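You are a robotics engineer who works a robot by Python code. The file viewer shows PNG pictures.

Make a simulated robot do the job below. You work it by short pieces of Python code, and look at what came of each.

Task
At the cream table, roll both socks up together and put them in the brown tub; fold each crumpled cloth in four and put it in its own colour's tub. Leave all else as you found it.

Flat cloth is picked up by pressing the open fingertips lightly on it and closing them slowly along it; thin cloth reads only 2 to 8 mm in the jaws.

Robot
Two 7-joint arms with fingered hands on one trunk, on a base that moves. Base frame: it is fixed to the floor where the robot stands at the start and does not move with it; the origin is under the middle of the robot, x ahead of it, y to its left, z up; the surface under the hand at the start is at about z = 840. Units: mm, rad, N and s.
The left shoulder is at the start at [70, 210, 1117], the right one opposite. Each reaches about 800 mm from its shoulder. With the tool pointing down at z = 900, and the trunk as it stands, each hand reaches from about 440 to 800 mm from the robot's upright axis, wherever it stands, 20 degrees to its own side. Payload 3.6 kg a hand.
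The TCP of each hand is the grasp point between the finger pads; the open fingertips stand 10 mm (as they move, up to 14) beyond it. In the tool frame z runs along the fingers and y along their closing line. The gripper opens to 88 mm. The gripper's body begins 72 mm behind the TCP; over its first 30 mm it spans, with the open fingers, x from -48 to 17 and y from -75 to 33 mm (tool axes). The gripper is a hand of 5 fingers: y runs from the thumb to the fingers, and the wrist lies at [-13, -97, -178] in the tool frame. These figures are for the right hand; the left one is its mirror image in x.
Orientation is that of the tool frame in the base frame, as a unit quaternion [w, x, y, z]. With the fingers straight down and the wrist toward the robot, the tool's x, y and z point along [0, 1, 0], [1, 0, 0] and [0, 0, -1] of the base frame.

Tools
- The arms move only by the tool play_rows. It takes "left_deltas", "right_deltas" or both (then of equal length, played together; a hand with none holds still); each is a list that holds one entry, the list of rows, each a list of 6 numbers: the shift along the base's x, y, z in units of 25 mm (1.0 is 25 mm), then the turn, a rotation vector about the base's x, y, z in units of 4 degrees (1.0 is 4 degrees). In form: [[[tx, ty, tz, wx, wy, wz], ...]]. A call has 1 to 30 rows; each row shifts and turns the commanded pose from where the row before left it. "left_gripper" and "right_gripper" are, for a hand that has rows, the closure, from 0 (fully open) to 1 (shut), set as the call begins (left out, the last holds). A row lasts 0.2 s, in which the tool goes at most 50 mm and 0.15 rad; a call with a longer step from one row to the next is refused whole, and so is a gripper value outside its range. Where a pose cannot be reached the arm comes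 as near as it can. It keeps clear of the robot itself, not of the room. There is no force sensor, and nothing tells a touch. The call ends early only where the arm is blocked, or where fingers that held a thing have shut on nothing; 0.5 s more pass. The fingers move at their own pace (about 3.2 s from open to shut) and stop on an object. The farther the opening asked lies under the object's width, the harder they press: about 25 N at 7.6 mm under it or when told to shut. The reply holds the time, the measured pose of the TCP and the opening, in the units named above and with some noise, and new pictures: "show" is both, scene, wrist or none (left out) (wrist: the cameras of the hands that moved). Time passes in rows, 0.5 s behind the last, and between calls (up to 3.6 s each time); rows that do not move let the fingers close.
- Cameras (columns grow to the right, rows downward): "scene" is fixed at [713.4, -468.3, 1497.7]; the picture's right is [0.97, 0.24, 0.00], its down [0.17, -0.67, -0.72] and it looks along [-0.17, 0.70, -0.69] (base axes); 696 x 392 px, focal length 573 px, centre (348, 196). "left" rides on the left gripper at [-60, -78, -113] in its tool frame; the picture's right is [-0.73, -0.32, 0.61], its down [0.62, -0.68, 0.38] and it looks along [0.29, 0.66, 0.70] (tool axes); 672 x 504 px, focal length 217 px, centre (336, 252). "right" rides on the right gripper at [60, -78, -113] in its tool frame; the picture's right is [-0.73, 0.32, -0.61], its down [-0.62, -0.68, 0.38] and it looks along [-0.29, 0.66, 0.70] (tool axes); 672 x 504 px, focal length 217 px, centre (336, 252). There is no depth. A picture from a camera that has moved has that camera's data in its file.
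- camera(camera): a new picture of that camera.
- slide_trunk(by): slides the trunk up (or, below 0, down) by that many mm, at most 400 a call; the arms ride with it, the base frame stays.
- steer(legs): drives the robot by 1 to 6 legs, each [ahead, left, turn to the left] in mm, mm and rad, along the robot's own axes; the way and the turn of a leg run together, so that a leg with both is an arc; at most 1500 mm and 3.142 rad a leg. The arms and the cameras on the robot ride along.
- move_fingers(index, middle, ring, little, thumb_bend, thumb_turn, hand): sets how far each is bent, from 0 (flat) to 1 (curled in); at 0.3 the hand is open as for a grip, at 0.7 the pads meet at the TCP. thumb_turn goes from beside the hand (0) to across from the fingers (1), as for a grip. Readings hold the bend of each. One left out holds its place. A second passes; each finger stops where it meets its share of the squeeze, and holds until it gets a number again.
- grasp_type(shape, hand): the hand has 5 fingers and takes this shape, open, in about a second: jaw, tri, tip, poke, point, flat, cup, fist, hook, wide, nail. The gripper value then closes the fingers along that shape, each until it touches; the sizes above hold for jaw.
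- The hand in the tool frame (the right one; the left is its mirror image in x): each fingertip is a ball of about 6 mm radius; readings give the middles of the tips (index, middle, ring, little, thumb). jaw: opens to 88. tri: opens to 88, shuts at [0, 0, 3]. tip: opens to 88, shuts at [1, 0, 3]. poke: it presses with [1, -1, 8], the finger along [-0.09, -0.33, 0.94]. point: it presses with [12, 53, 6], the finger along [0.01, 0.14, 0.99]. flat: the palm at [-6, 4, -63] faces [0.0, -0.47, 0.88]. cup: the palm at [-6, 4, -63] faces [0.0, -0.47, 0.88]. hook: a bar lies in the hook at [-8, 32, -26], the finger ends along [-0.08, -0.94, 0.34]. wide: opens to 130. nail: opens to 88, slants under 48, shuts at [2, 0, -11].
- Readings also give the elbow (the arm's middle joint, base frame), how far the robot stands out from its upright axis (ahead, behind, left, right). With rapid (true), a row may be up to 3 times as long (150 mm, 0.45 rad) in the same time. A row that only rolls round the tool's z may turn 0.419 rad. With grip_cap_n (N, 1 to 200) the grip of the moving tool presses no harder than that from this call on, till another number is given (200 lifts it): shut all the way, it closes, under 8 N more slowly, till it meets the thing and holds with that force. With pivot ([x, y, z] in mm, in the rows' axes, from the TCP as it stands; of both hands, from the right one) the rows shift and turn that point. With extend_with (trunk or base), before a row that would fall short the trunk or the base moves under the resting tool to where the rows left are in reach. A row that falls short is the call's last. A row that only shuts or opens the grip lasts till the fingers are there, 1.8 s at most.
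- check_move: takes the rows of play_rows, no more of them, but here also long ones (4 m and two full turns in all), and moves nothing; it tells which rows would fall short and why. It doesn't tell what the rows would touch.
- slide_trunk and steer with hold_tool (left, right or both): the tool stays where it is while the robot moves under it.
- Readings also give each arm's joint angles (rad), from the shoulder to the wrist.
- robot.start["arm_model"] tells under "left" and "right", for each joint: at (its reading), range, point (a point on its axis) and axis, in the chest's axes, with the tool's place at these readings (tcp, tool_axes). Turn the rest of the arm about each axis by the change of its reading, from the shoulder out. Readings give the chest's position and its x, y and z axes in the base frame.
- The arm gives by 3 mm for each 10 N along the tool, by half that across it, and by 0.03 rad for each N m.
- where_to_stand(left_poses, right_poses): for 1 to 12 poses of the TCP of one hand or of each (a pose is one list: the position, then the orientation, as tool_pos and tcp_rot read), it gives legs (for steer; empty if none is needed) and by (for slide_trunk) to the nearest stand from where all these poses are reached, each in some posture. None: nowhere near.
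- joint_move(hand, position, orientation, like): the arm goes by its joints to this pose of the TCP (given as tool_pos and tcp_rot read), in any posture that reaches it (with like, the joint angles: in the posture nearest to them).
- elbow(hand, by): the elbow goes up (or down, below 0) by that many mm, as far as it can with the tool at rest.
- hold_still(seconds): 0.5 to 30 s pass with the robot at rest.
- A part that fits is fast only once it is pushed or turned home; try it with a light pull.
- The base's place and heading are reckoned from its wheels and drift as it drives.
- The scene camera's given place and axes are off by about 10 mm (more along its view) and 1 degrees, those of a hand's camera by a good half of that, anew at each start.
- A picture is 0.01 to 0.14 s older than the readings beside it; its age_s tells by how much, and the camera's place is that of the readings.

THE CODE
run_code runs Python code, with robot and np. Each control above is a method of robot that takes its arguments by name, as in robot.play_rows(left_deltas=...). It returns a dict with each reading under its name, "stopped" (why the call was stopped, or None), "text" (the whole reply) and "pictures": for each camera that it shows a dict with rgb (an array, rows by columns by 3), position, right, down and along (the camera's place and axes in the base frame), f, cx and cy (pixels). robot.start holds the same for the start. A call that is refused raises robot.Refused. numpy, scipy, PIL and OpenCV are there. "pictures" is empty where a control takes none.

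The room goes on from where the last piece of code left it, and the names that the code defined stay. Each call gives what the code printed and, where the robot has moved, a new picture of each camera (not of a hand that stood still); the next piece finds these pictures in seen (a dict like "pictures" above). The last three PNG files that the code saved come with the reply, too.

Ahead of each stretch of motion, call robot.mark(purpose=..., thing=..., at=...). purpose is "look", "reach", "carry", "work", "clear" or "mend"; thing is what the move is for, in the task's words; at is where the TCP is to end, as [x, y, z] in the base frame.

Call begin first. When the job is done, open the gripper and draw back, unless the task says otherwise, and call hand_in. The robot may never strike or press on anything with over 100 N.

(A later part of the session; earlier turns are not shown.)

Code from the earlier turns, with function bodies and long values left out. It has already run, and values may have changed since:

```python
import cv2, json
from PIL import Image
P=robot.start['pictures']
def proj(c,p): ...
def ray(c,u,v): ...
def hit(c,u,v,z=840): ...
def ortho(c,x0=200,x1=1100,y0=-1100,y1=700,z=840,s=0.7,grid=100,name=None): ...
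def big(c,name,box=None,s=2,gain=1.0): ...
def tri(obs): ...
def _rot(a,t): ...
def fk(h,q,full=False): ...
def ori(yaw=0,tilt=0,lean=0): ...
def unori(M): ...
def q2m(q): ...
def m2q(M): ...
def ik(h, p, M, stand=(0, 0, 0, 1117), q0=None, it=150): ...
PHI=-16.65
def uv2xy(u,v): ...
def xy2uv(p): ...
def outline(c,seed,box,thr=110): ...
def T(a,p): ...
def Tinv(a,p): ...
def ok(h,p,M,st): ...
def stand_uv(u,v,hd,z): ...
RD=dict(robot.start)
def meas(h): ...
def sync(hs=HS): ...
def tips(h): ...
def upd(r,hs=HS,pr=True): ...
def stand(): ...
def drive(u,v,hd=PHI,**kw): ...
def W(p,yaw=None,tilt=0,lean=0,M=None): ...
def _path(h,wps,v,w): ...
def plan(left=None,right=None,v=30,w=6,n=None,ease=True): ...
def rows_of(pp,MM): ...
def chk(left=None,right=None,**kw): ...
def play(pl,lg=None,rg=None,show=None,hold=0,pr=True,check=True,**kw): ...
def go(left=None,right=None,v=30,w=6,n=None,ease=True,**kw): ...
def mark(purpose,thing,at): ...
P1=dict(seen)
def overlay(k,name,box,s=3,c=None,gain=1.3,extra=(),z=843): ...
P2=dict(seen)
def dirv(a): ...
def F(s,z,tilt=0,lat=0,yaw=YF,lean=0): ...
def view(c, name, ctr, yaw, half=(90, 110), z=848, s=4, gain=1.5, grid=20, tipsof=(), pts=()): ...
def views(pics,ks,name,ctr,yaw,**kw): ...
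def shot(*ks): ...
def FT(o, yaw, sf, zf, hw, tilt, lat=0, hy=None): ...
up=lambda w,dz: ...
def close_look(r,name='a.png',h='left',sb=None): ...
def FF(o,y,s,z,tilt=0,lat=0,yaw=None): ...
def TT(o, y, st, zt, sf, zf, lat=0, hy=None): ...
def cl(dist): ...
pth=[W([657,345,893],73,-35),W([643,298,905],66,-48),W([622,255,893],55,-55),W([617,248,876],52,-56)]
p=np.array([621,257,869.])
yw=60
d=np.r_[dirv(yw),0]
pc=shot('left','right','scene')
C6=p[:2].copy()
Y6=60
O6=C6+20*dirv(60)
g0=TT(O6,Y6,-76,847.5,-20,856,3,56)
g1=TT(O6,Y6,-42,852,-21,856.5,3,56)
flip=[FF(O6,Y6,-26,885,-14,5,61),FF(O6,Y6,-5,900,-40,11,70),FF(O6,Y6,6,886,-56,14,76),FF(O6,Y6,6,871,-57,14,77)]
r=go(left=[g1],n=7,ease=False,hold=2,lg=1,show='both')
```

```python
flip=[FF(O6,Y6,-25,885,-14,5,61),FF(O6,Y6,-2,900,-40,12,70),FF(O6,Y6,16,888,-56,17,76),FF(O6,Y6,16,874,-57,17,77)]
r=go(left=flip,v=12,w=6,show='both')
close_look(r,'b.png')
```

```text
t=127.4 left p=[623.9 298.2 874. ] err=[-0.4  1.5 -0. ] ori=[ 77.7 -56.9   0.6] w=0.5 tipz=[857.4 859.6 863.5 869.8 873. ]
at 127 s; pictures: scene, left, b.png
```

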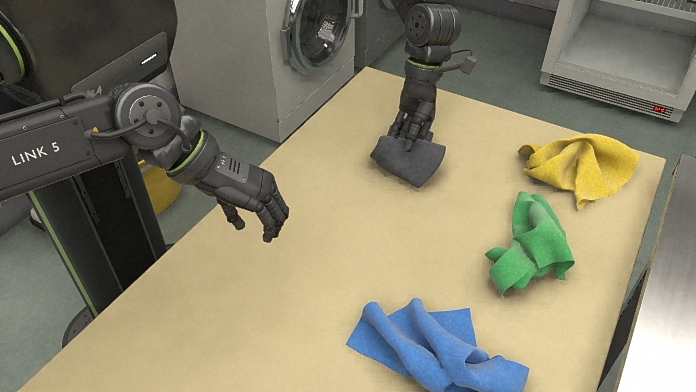

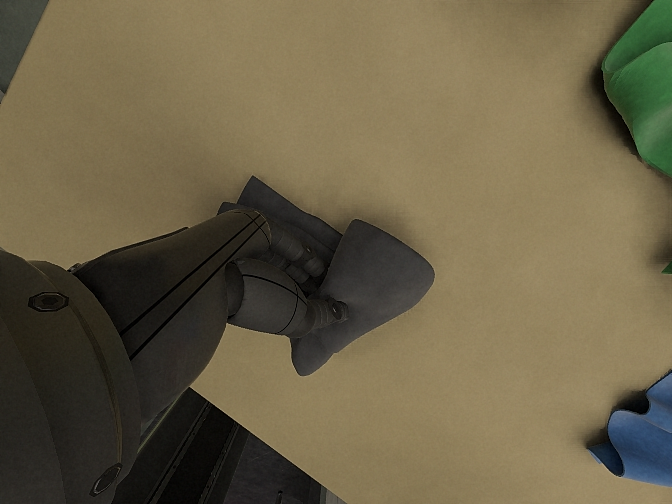

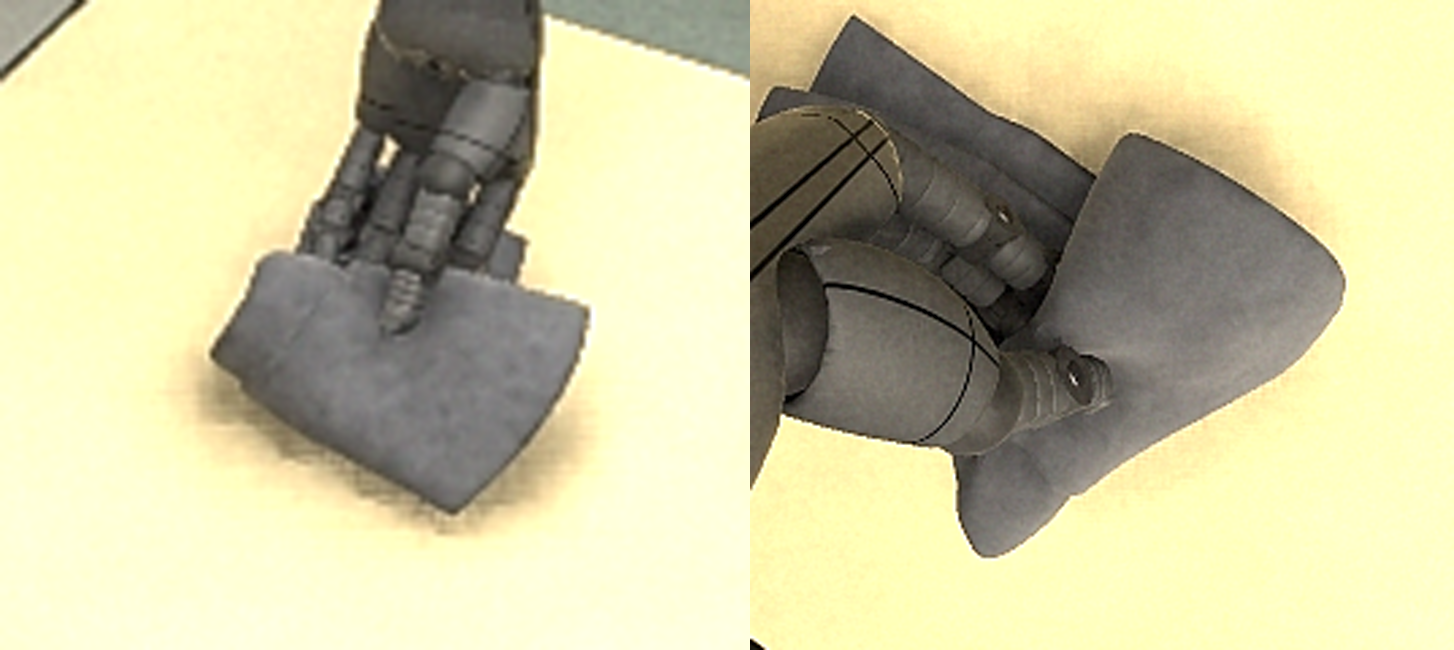

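```python
p=flip[-1][0];yw=77;d=np.r_[dirv(yw),0]
r=go(left=[W(p+8*d,yw,-55),W(p+36*d+[0,0,7],yw,-43),W(p+34*d+[0,0,46],yw,-20)],n=13,lg=0.64,show='both')
close_look(r)
pc=shot('left','right','scene')
C7=p[:2].copy();print(C7)
views(pc,['right','scene','left'],'c.png',C7,yw,half=(85,120),s=3,z=862,tipsof=['left'])
```

```text
t=134.2 left p=[631.6 330.5 920.1] err=[-0.3  0.7  0.1] ori=[ 77.4 -19.9   0.4] w=33.1 tipz=[903.6 904.1 907.2 916.  919.9]
[624.27756814 296.67691454]
at 134 s; pictures: scene, left, a.png, c.png
```

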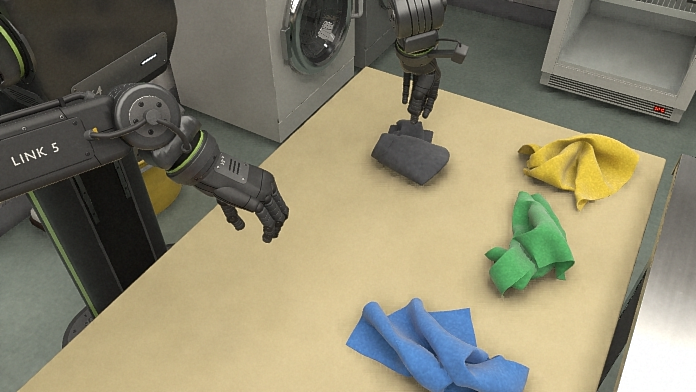

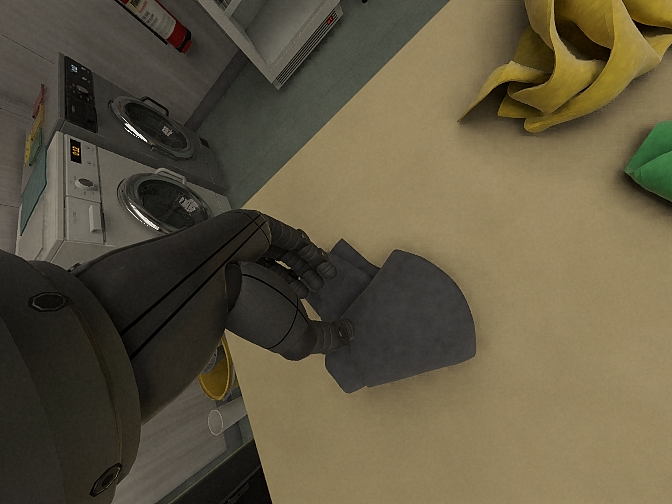

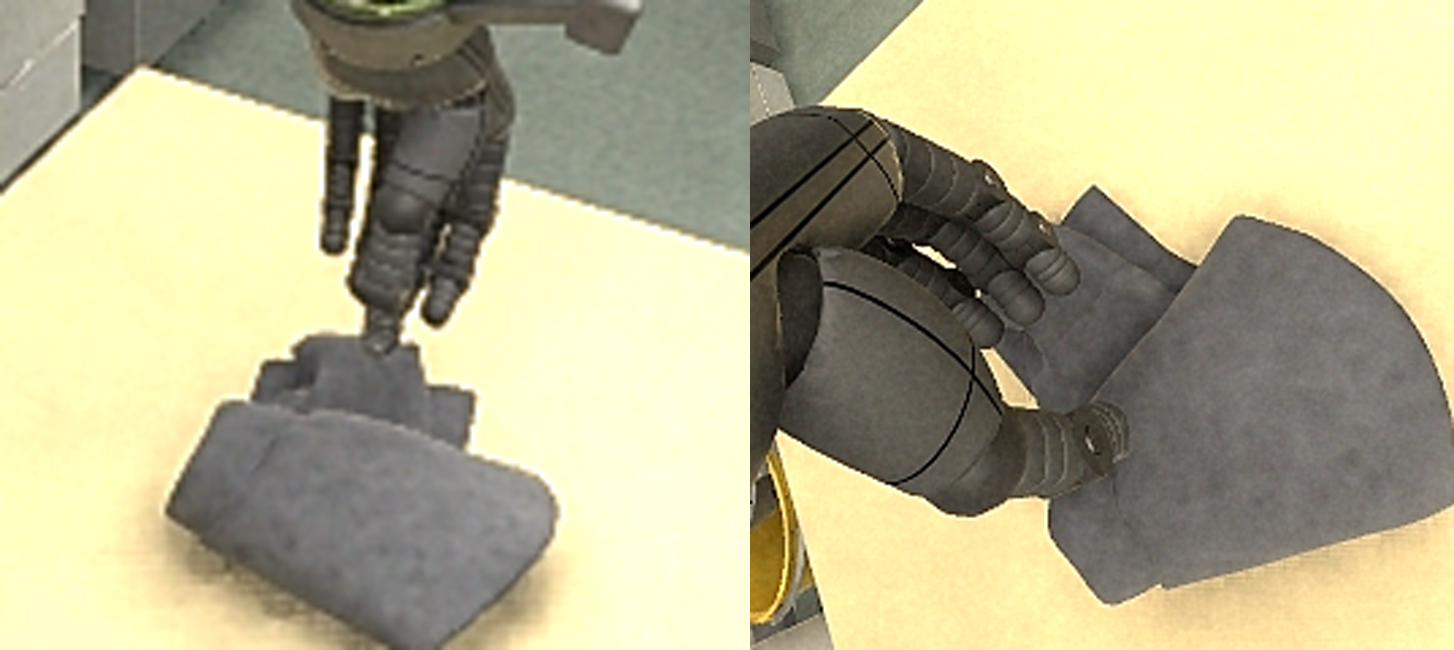

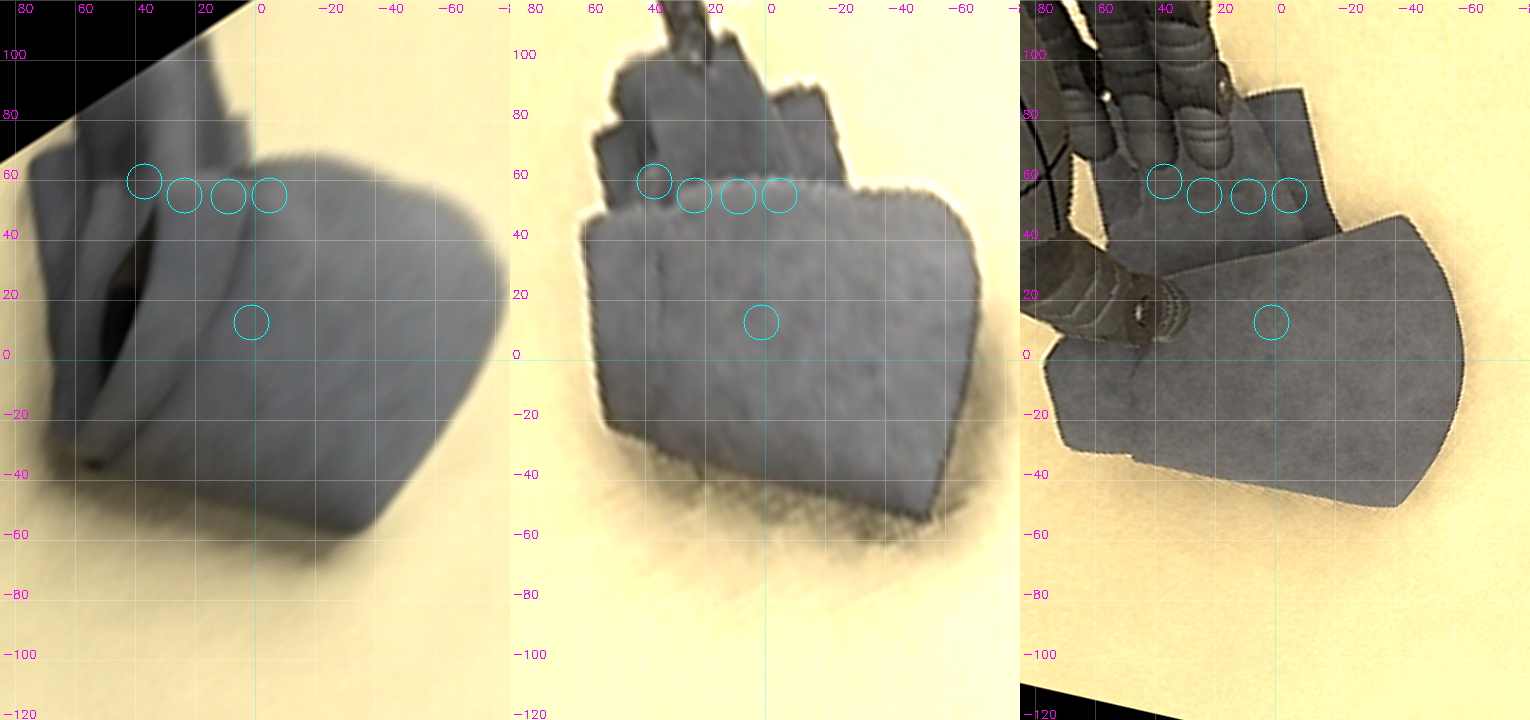

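```python
Y7=77
g0=TT(C7,Y7,-52,847.5,6,857,8,70);g1=TT(C7,Y7,-17,854,5,857.5,8,70)
print(unori(g0[1]),unori(g1[1]))
flip=[FF(C7,Y7,2,886,-14,10,73),FF(C7,Y7,27,902,-40,16,79),FF(C7,Y7,50,890,-56,22,82),FF(C7,Y7,51,875,-57,22,82)]
hv=FF(C7,Y7,-22,903,0,8,72)
chk(left=[hv,g0],v=14);chk(left=[hv,g0,g1]+flip,v=14)
```

```text
[70.          9.30205471  0.        ] [70.         9.0394828  0.       ]
10 rows: every row is in reach
left fingertips at the last pose, as now bent (base frame): [[623.0, 296.0, 855.0], [610.0, 301.0, 855.0], [597.0, 305.0, 858.0], [584.0, 309.0, 868.0], [603.0, 256.0, 849.0]]
23 rows: every row is in reach
left fingertips at the last pose, as now bent (base frame): [[620.0, 361.0, 855.0], [606.0, 363.0, 855.0], [593.0, 368.0, 856.0], [581.0, 378.0, 861.0], [612.0, 338.0, 893.0]]
at 134 s; pictures: scene
```

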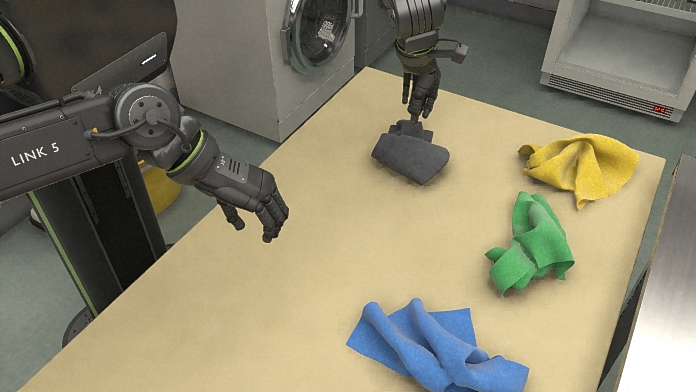

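```python
mark('work','roll both socks',flip[-1][0])
r=go(left=[hv,g0],v=14,lg=cl(59))
r=go(left=[g1],n=7,ease=False,hold=2,lg=1,show='both');close_look(r,'a.png');print(RD['left_fingertips'])
r=go(left=flip,v=12,w=6,show='both')
close_look(r,'b.png')
```

```text
t=136.8 left p=[609.5 275.1 857.6] err=[-1.7 -0.5  2.4] ori=[69.8  8.8 -0.6] w=46.1 tipz=[852.7 853.  854.8 865.6 844.9]
t=139.3 left p=[614.4 292.2 861. ] err=[-0.6  0.   2.3] ori=[69.7  8.5 -0.8] w=13.0 tipz=[854.3 853.6 854.2 865.4 849.8]
[[-4.9, 10.8, 2.4], [8.7, 9.4, 2.7], [24.5, 4.4, 1.1], [35.0, 3.1, -10.5], [-1.1, -18.3, 2.5]]
t=143.2 left p=[613.7 352.8 874.9] err=[-0.6  1.5 -0.1] ori=[ 82.4 -57.    0.4] w=3.6 tipz=[860.4 862.4 867.3 873.5 879.3]
at 143 s; pictures: scene, left, a.png, b.png
```

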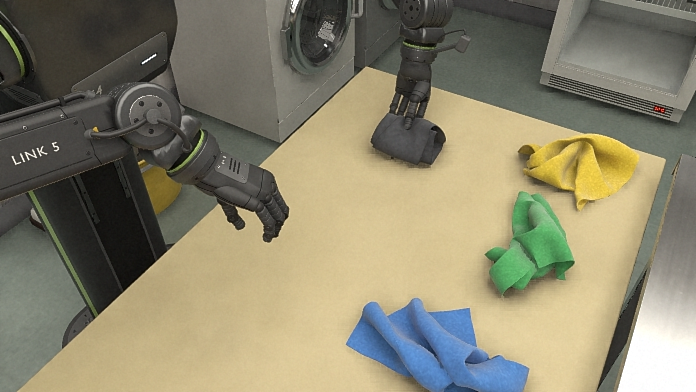

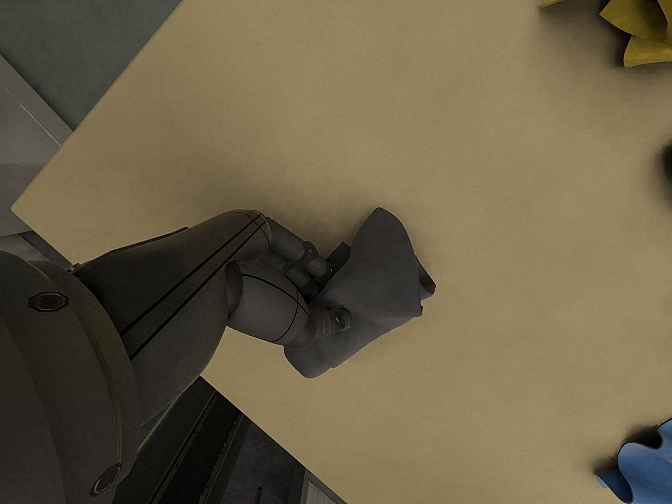

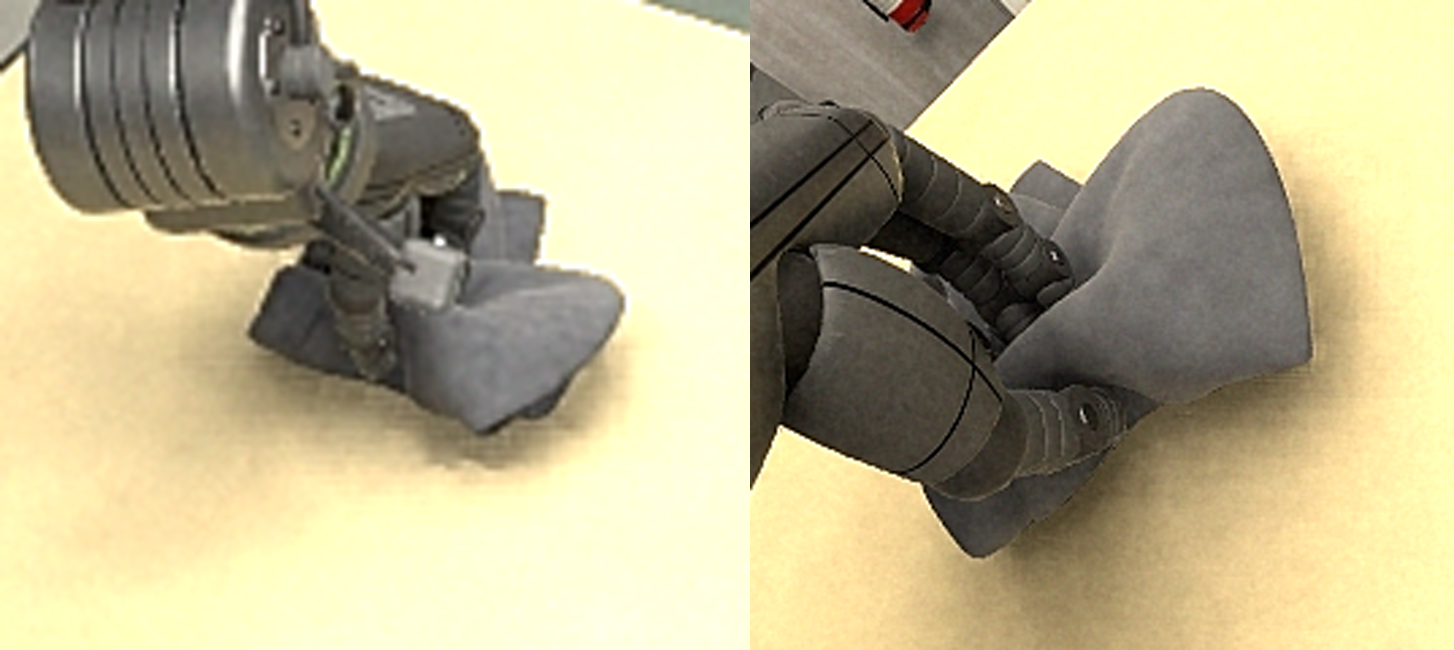

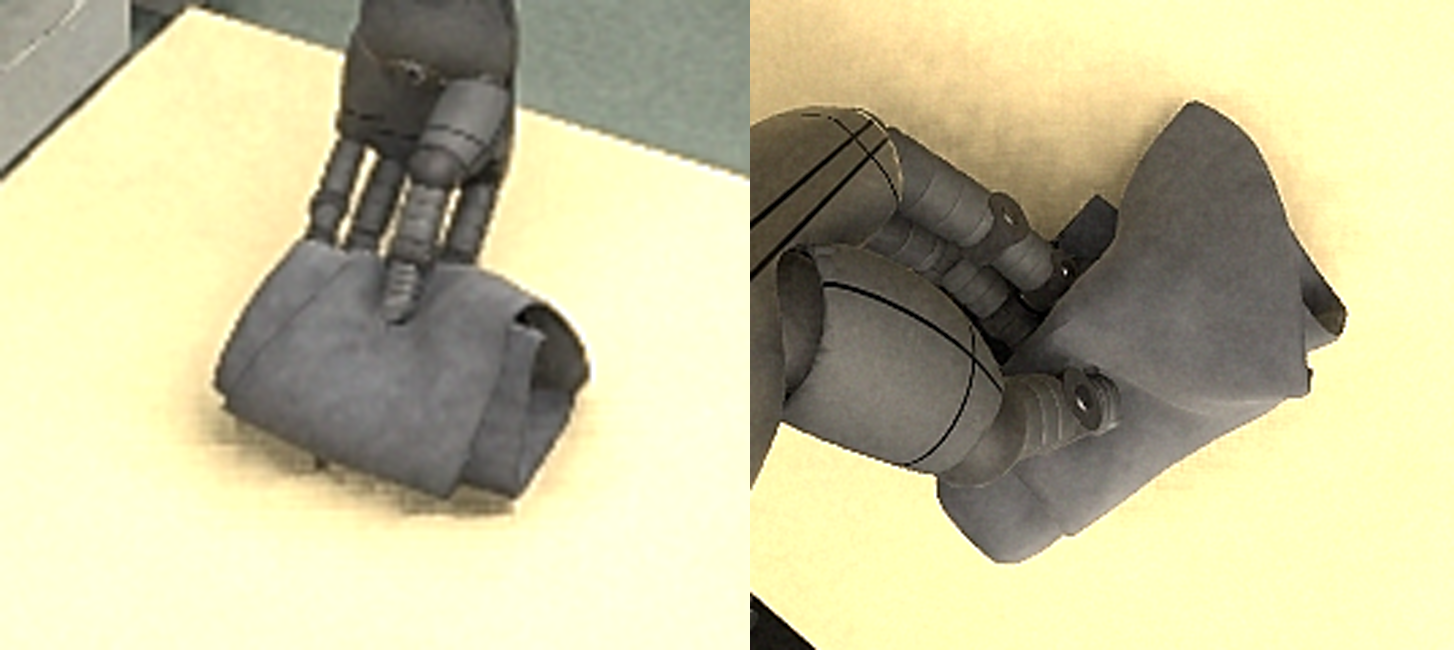

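```python
p=flip[-1][0];yw=82;d=np.r_[dirv(yw),0]
mark('clear','sock roll',p+[0,36,55])
r=go(left=[W(p+10*d,yw,-55),W(p+40*d+[0,0,7],yw,-43),W(p+40*d+[0,0,55],yw,-20)],n=14,lg=0.55,show='both')
close_look(r)
pc=shot('left','right','scene')
C8=p[:2].copy();print(C8)
views(pc,['right','scene','left'],'c.png',C8,yw,half=(85,120),s=3,z=865,tipsof=['left'])
for v in (249,330,400,450):
  for cz in (1117,):
    st=stand_uv(-15,v,PHI,cz);print(v,cz,[ok('right',[*C8,862],ori(yy,t),st) for yy in (82,65) for t in (0,15,30)])
```

```text
t=146.7 left p=[619.5 391.9 929.7] err=[-0.4  1.  -0.3] ori=[ 82.3 -19.9   0.1] w=39.6 tipz=[911.5 911.8 915.5 924.6 930.5]
[614.31393048 351.31871104]
249 1117 ['--99/2', '0.09/2', '0.19/2', '0.06/2', '0.24/2', '0.29/2']
330 1117 ['0.31/2', '0.42/2', '0.48/2', '0.39/2', '0.52/2', '0.54/3']
400 1117 ['0.43/6', '0.49/6', '0.65/3', '0.55/6', '0.74/6', '0.51/3']
450 1117 ['0.43/6', '0.47/6', '0.43/6', '0.55/6', '0.72/6', '0.49/3']
at 147 s; pictures: scene, left, a.png, c.png
```

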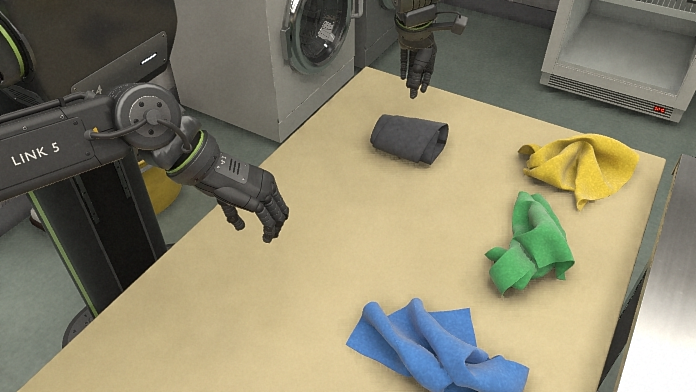

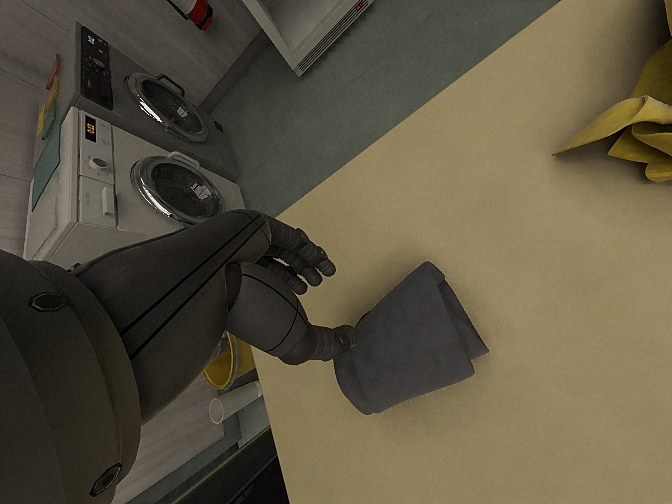

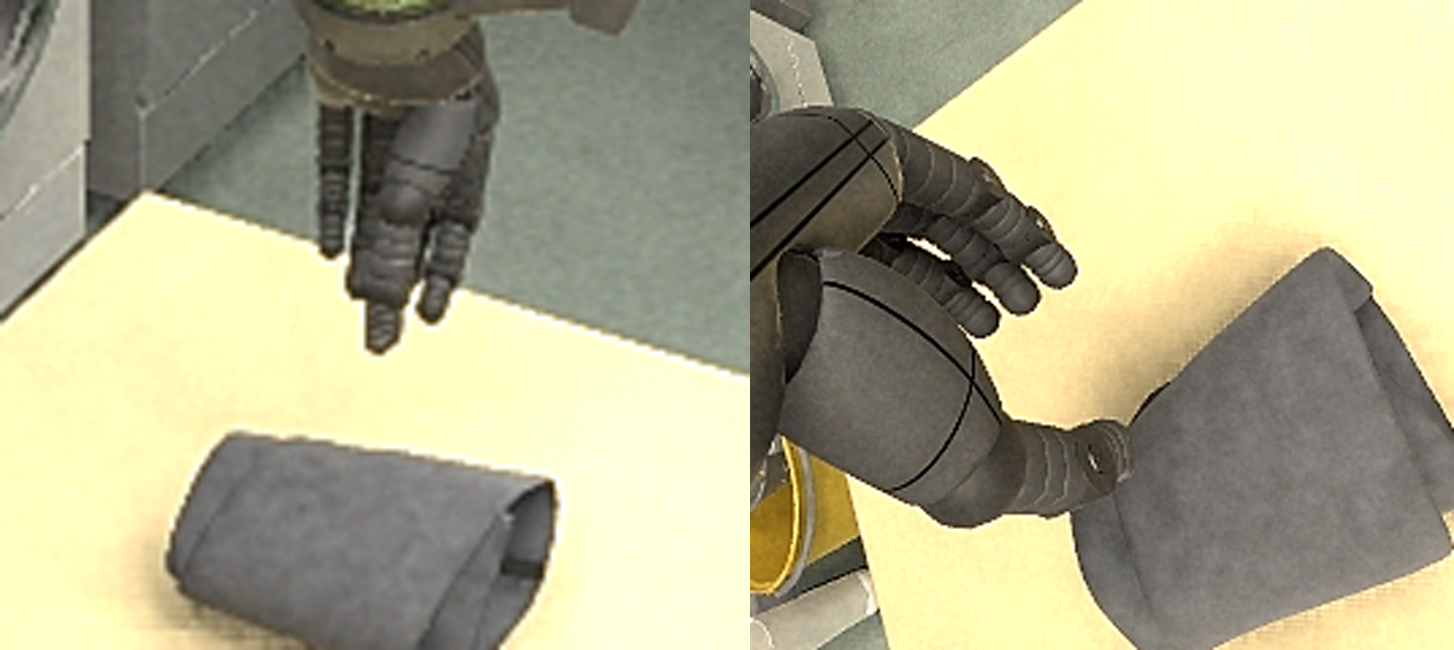

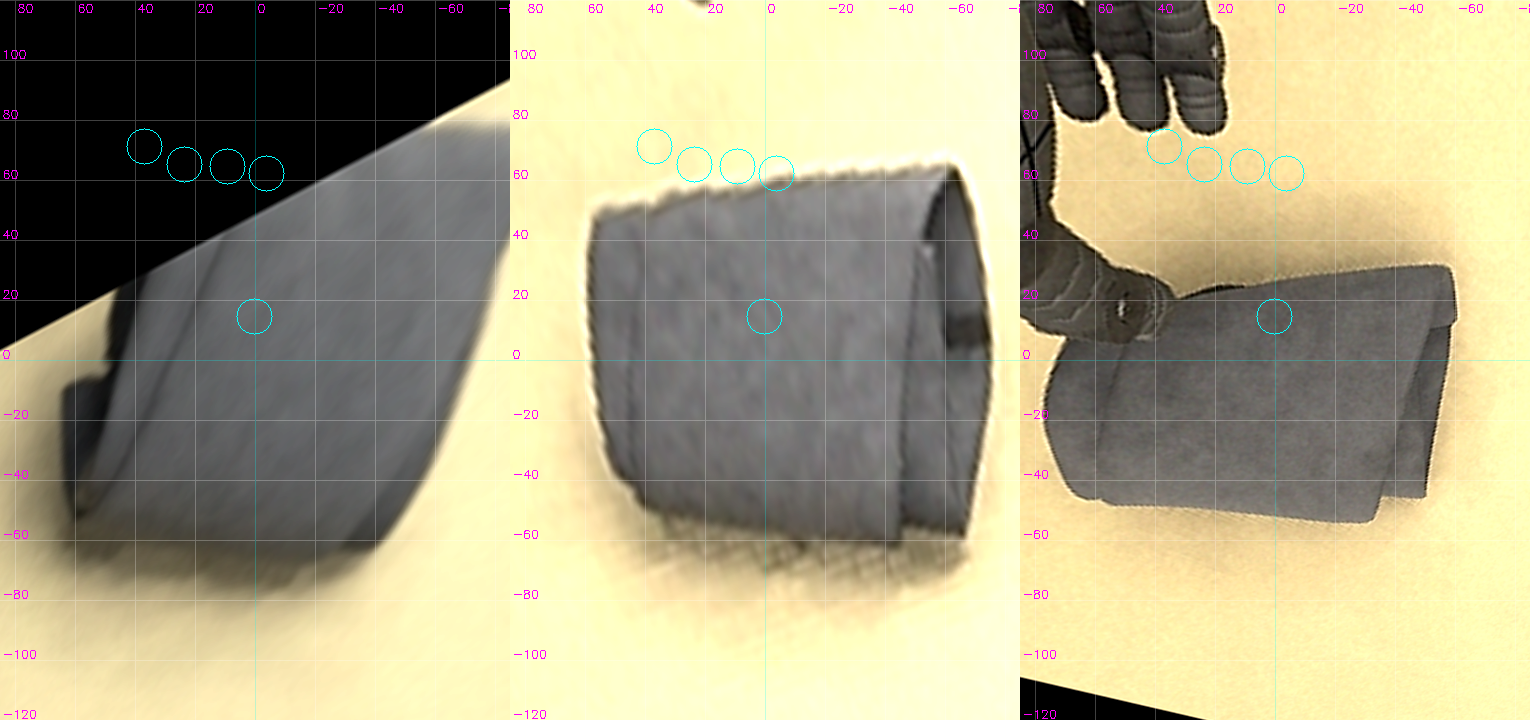

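```python
def crop(c,box,s=4,gain=1.3,name=None,step=20):
    im=cv2.resize(np.clip(c['rgb'][box[1]:box[3],box[0]:box[2]]*gain,0,255).astype('u1'),None,fx=s,fy=s,interpolation=cv2.INTER_CUBIC)
    for u in range((box[0]//step+1)*step,box[2],step):
        x=int((u-box[0]+.5)*s);cv2.line(im,(x,0),(x,8),(255,0,255),1);cv2.putText(im,str(u),(x-10,20),0,.35,(255,0,255),1)
    for v in range((box[1]//step+1)*step,box[3],step):
        y=int((v-box[1]+.5)*s);cv2.line(im,(0,y),(8,y),(255,0,255),1);cv2.putText(im,str(v),(10,y+4),0,.35,(255,0,255),1)
    for u in range((box[0]//step+1)*step,box[2],step):
        for v in range((box[1]//step+1)*step,box[3],step): cv2.circle(im,(int((u-box[0]+.5)*s),int((v-box[1]+.5)*s)),1,(255,0,255),-1)
    if name: Image.fromarray(im).save(name)
    return im
crop(P['right'],(260,300,560,504),name='a.png');crop(P1['right'],(340,300,560,504),name='b.png');crop(P2['right'],(370,300,570,504),name='c.png')
```

```text
at 147 s; pictures: a.png, b.png, c.png
```

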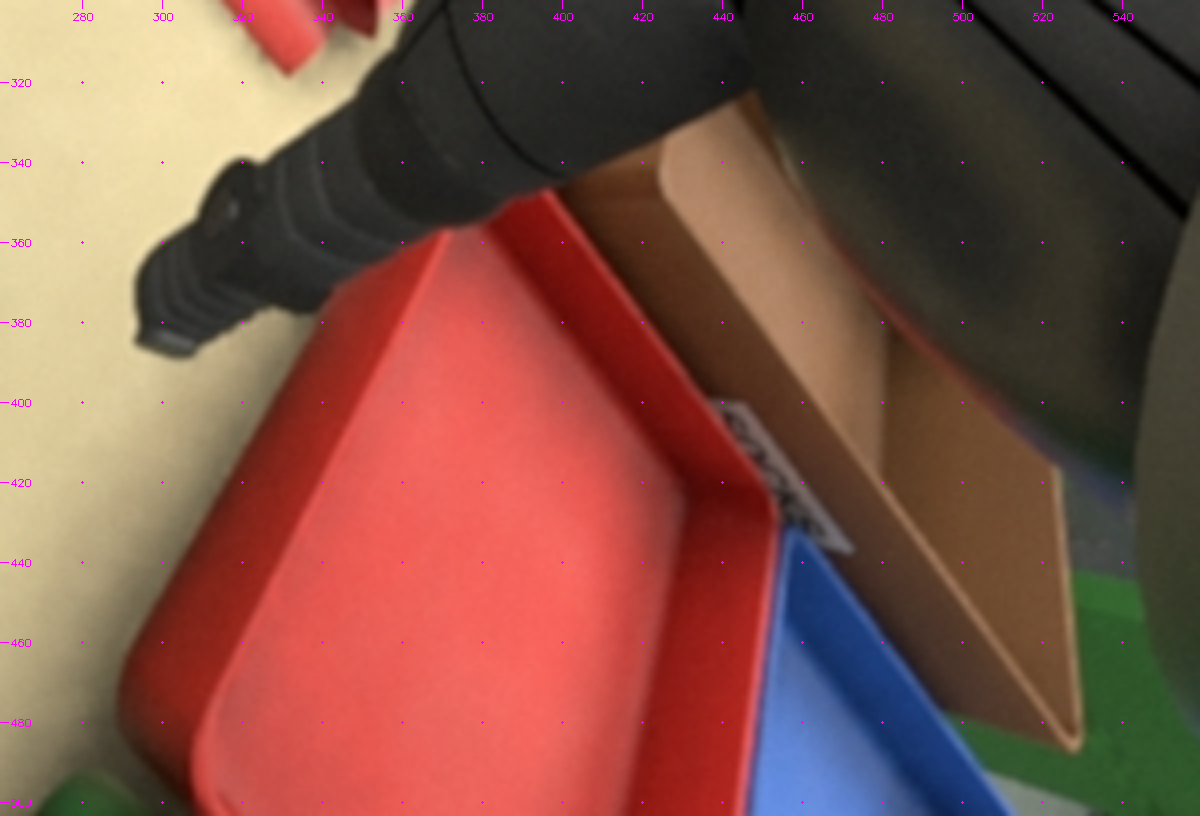

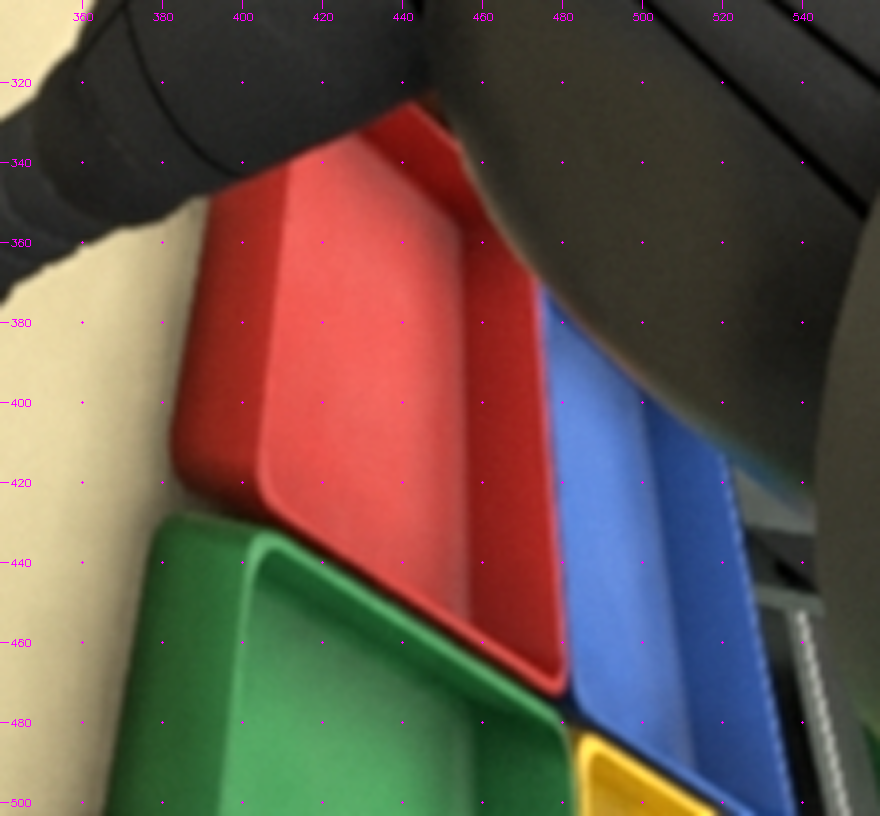

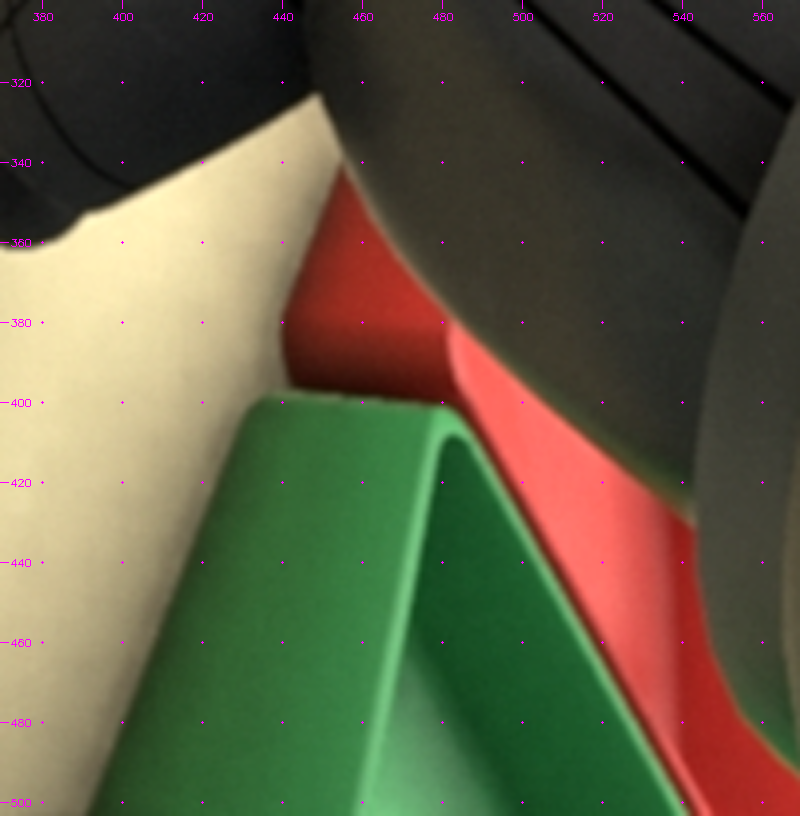

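```python
A,B,C_=P['right'],P1['right'],P2['right']
def uvz(p): return np.r_[xy2uv(p),p[2]].round()
p,e=tri([(B,404,433),(C_,481,402)]);print('green far-left top',uvz(p),e)
print('green far-left bottom',uvz(hit(B,381,429,839)),uvz(hit(C_,435,398,839)))
for z in (880,890,900):
    print(z,'red NL',uvz(hit(A,308,497,z)),uvz(hit(B,405,425,z)),'FR',uvz(hit(A,454,426,z)),'NR',uvz(hit(B,480,474,z)),'left rim',uvz(hit(A,370,358,z)),'far rim',uvz(hit(A,397,347,z)),'blue FL',uvz(hit(A,457,431,z)),'blue right',uvz(hit(B,537,500,z)),uvz(hit(B,521,415,z)),'yel FL',uvz(hit(B,486,482,z)))
print('red bottom',uvz(hit(A,289,474,839)),uvz(hit(A,340,375,839)),uvz(hit(A,430,424,843)),uvz(hit(B,382,414,839)))
for z in (900,920,940,960):
    print(z,'brown NL',uvz(hit(A,424,346,z)),'NR',uvz(hit(A,529,487,z)),'FR?',uvz(hit(A,524,416,z)))
```

```text
green far-left top [ 485. -208.  883.] [[0.8, 0.5], [-1.4, -1.0]]
green far-left bottom [ 484. -212.  839.] [ 487. -212.  839.]
880 red NL [ 493. -210.  880.] [ 494. -211.  880.] FR [ 685. -400.  880.] NR [ 493. -397.  880.] left rim [ 639. -204.  880.] far rim [ 692. -239.  880.] blue FL [ 684. -409.  880.] blue right [ 507. -600.  880.] [ 645. -603.  880.] yel FL [ 488. -414.  880.]
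890 red NL [ 493. -203.  890.] [ 492. -198.  890.] FR [ 676. -384.  890.] NR [ 490. -376.  890.] left rim [ 632. -196.  890.] far rim [ 682. -230.  890.] blue FL [ 675. -393.  890.] blue right [ 504. -570.  890.] [ 636. -574.  890.] yel FL [ 485. -392.  890.]
900 red NL [ 492. -195.  900.] [ 489. -186.  900.] FR [ 667. -369.  900.] NR [ 487. -356.  900.] left rim [ 625. -189.  900.] far rim [ 673. -221.  900.] blue FL [ 666. -377.  900.] blue right [ 501. -541.  900.] [ 627. -544.  900.] yel FL [ 483. -371.  900.]
red bottom [ 498. -208.  839.] [ 610. -202.  839.] [ 678. -394.  843.] [ 502. -209.  839.]
900 brown NL [ 721. -269.  900.] NR [ 719. -589.  900.] FR? [ 845. -596.  900.]
920 brown NL [ 698. -247.  920.] NR [ 696. -538.  920.] FR? [ 810. -544.  920.]
940 brown NL [ 675. -226.  940.] NR [ 673. -486.  940.] FR? [ 775. -491.  940.]
960 brown NL [ 652. -204.  960.] NR [ 650. -434.  960.] FR? [ 741. -439.  960.]
at 147 s; pictures: none, as the robot has not moved
```

```python
def U(u,v,z,yaw=0,tilt=0,lean=0): return W([*uv2xy(u,v),z],yaw+PHI,tilt,lean)
g0=TT(C8,82,-62,848,36,862,10,78);print(g0[0],unori(g0[1]))
Lp=[W([650,470,990],40,-12),U(560,730,1020,0,0)]
Rp=[W([520,170,985],45,8),up(g0,65),g0]
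c=chk(left=Lp+[Lp[-1]],right=Rp,v=30,w=7)
```

```text
[602.54295334 339.41682199 857.96984848] [78.          8.13010235  0.        ]
19 rows: every row is in reach
left fingertips at the last pose, as now bent (base frame): [[768.0, 528.0, 1016.0], [772.0, 541.0, 1017.0], [776.0, 555.0, 1020.0], [782.0, 567.0, 1031.0], [719.0, 548.0, 1018.0]]
right fingertips at the last pose, as now bent (base frame): [[600.0, 358.0, 858.0], [613.0, 354.0, 859.0], [627.0, 352.0, 861.0], [640.0, 349.0, 872.0], [597.0, 322.0, 855.0]]
at 147 s; pictures: scene
```

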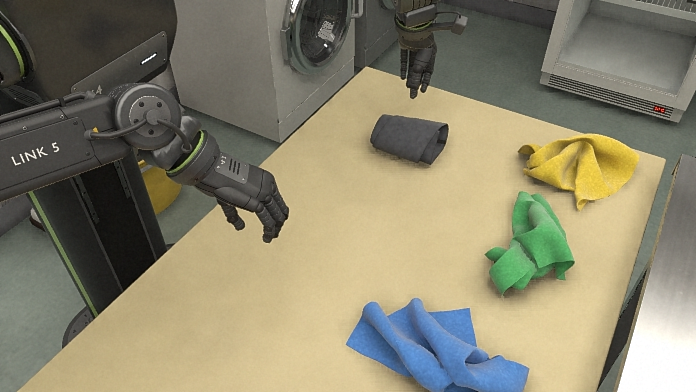

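```python
mark('reach','sock roll',g0[0])
r=go(left=Lp+[Lp[-1]],right=Rp,v=27,w=7,rg=0,show='both')
close_look(r,h='right')
```

```text
Traceback (most recent call last):
  File "code46", line 3, in <module>
    r=go(left=Lp+[Lp[-1]],right=Rp,v=27,w=7,rg=0,show='both')
  File "code7", line 80, in go
    return play(plan(left,right,v,w,n,ease),**kw)
  File "code7", line 73, in play
    r=robot.play_rows(**a,**kw)
Refused: row 12 steps farther than a row can; nothing moved
at 147 s; pictures: scene
```

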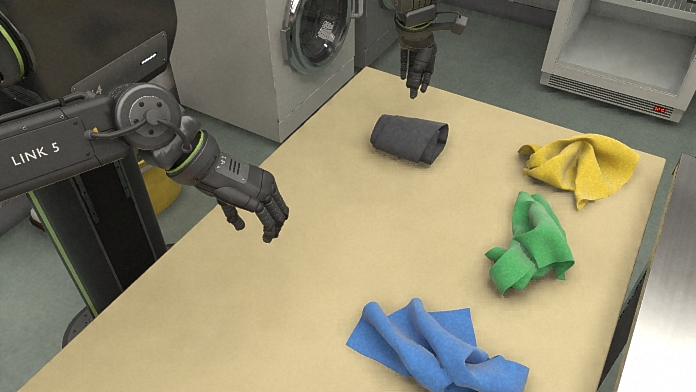

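```python
_plan=plan
def plan(left=None,right=None,v=30,w=6,n=None,ease=True):
    while True:
        pl=_plan(left,right,v,w,n,ease)
        rs=np.vstack([rows_of(*x) for x in pl.values()])
        if np.linalg.norm(rs[:,:3],axis=1).max()*25<48.5 and np.linalg.norm(rs[:,3:],axis=1).max()*4<8.4: return pl
        n=len(list(pl.values())[0][0])
r=go(left=Lp+[Lp[-1]],right=Rp,v=27,w=7,rg=0,show='both')
close_look(r,h='right')
```

```text
t=152.0 left p=[ 745.3  540.2 1019.8] err=[-0.4  1.3 -0.2] ori=[-16.7   0.   -0.2] w=39.6 tipz=[1009.6 1010.6 1014.2 1024.8 1011.2]
t=152.0 right p=[601.2 339.1 859.1] err=[-1.3 -0.3  1.1] ori=[78.2  8.1  0.1] w=78.8 tipz=[858.2 857.4 859.6 876.  845.5]
at 152 s; pictures: scene, right, left, a.png
```

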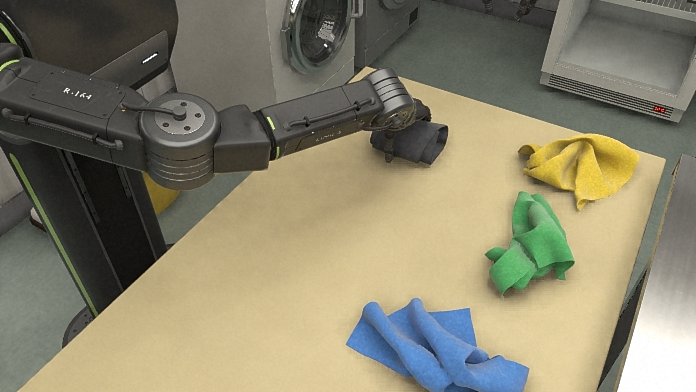

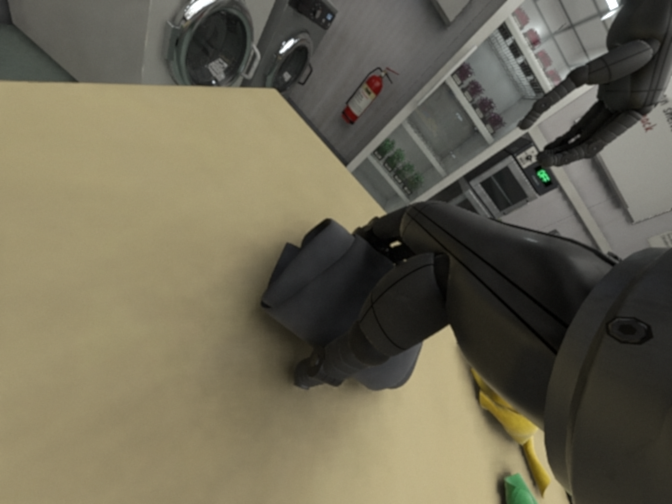

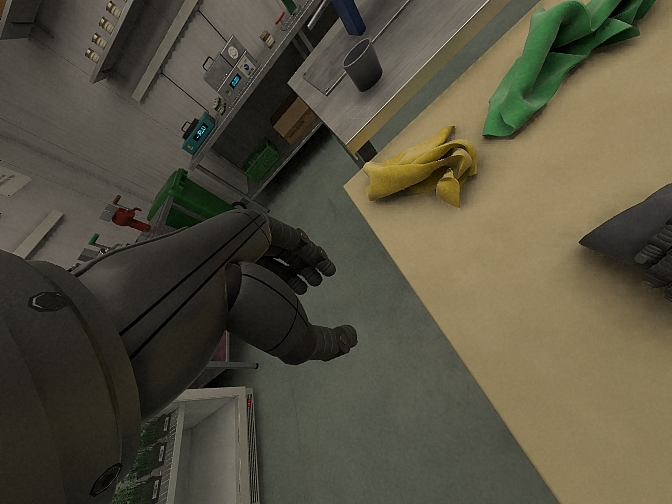

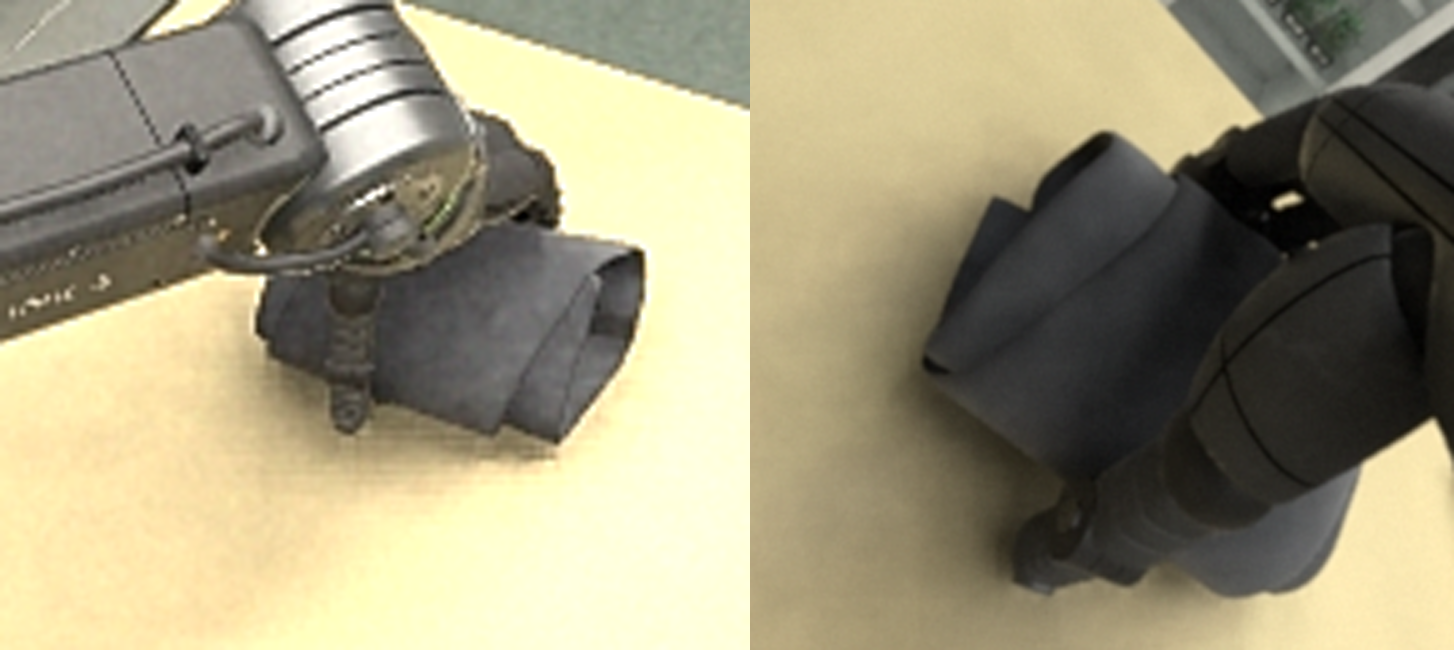

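```python
print(RD['right_fingertips'],RD['right_bend'],RD['right_joint angles'])
g1=W(g0[0]+[0,0,-1],78,7)
mark('carry','sock roll to the brown tub',U(790,-370,865)[0])
r=go(right=[g1],n=3,hold=8,rg=0.62,grip_cap_n=6,show='both');close_look(r,'b.png',h='right');print(RD['right_fingertips'])
r=go(right=[W(g1[0]+[-3,-8,50],76,8),W(g1[0]+[-15,-45,115],70,10)],v=16,show='both')
close_look(r,h='right');print(RD['right_fingertips'])
```

```text
[[5.0, 49.6, 1.9], [-8.8, 50.0, 2.7], [-23.9, 50.1, 0.5], [-35.8, 47.3, -16.5], [0.9, -49.9, 0.6]] [0.31, 0.3, 0.3, 0.31, 0.36, 0.97] [1.346, -0.194, -1.541, 0.904, 1.862, -0.848, -0.759]
t=154.5 right p=[601.7 339.3 858.6] err=[-0.8 -0.1  1.6] ori=[78.3  7.2 -0.2] w=28.4 tipz=[852.2 851.8 853.3 864.7 847.8]
[[4.7, 17.9, 2.6], [-8.5, 19.6, 3.3], [-22.7, 13.9, 1.1], [-36.0, 14.5, -10.3], [0.5, -20.7, 2.2]]
t=157.8 right p=[586.3 294.7 974.2] err=[-1.2  0.3  2.2] ori=[70.   9.9  0.2] w=25.7 tipz=[967.6 969.  968.3 980.  963. ]
[[4.4, 16.7, 3.5], [-8.5, 17.6, 2.2], [-23.0, 13.1, 2.1], [-36.0, 13.4, -9.8], [0.1, -21.6, 1.5]]
at 158 s; pictures: scene, right, b.png, a.png
```

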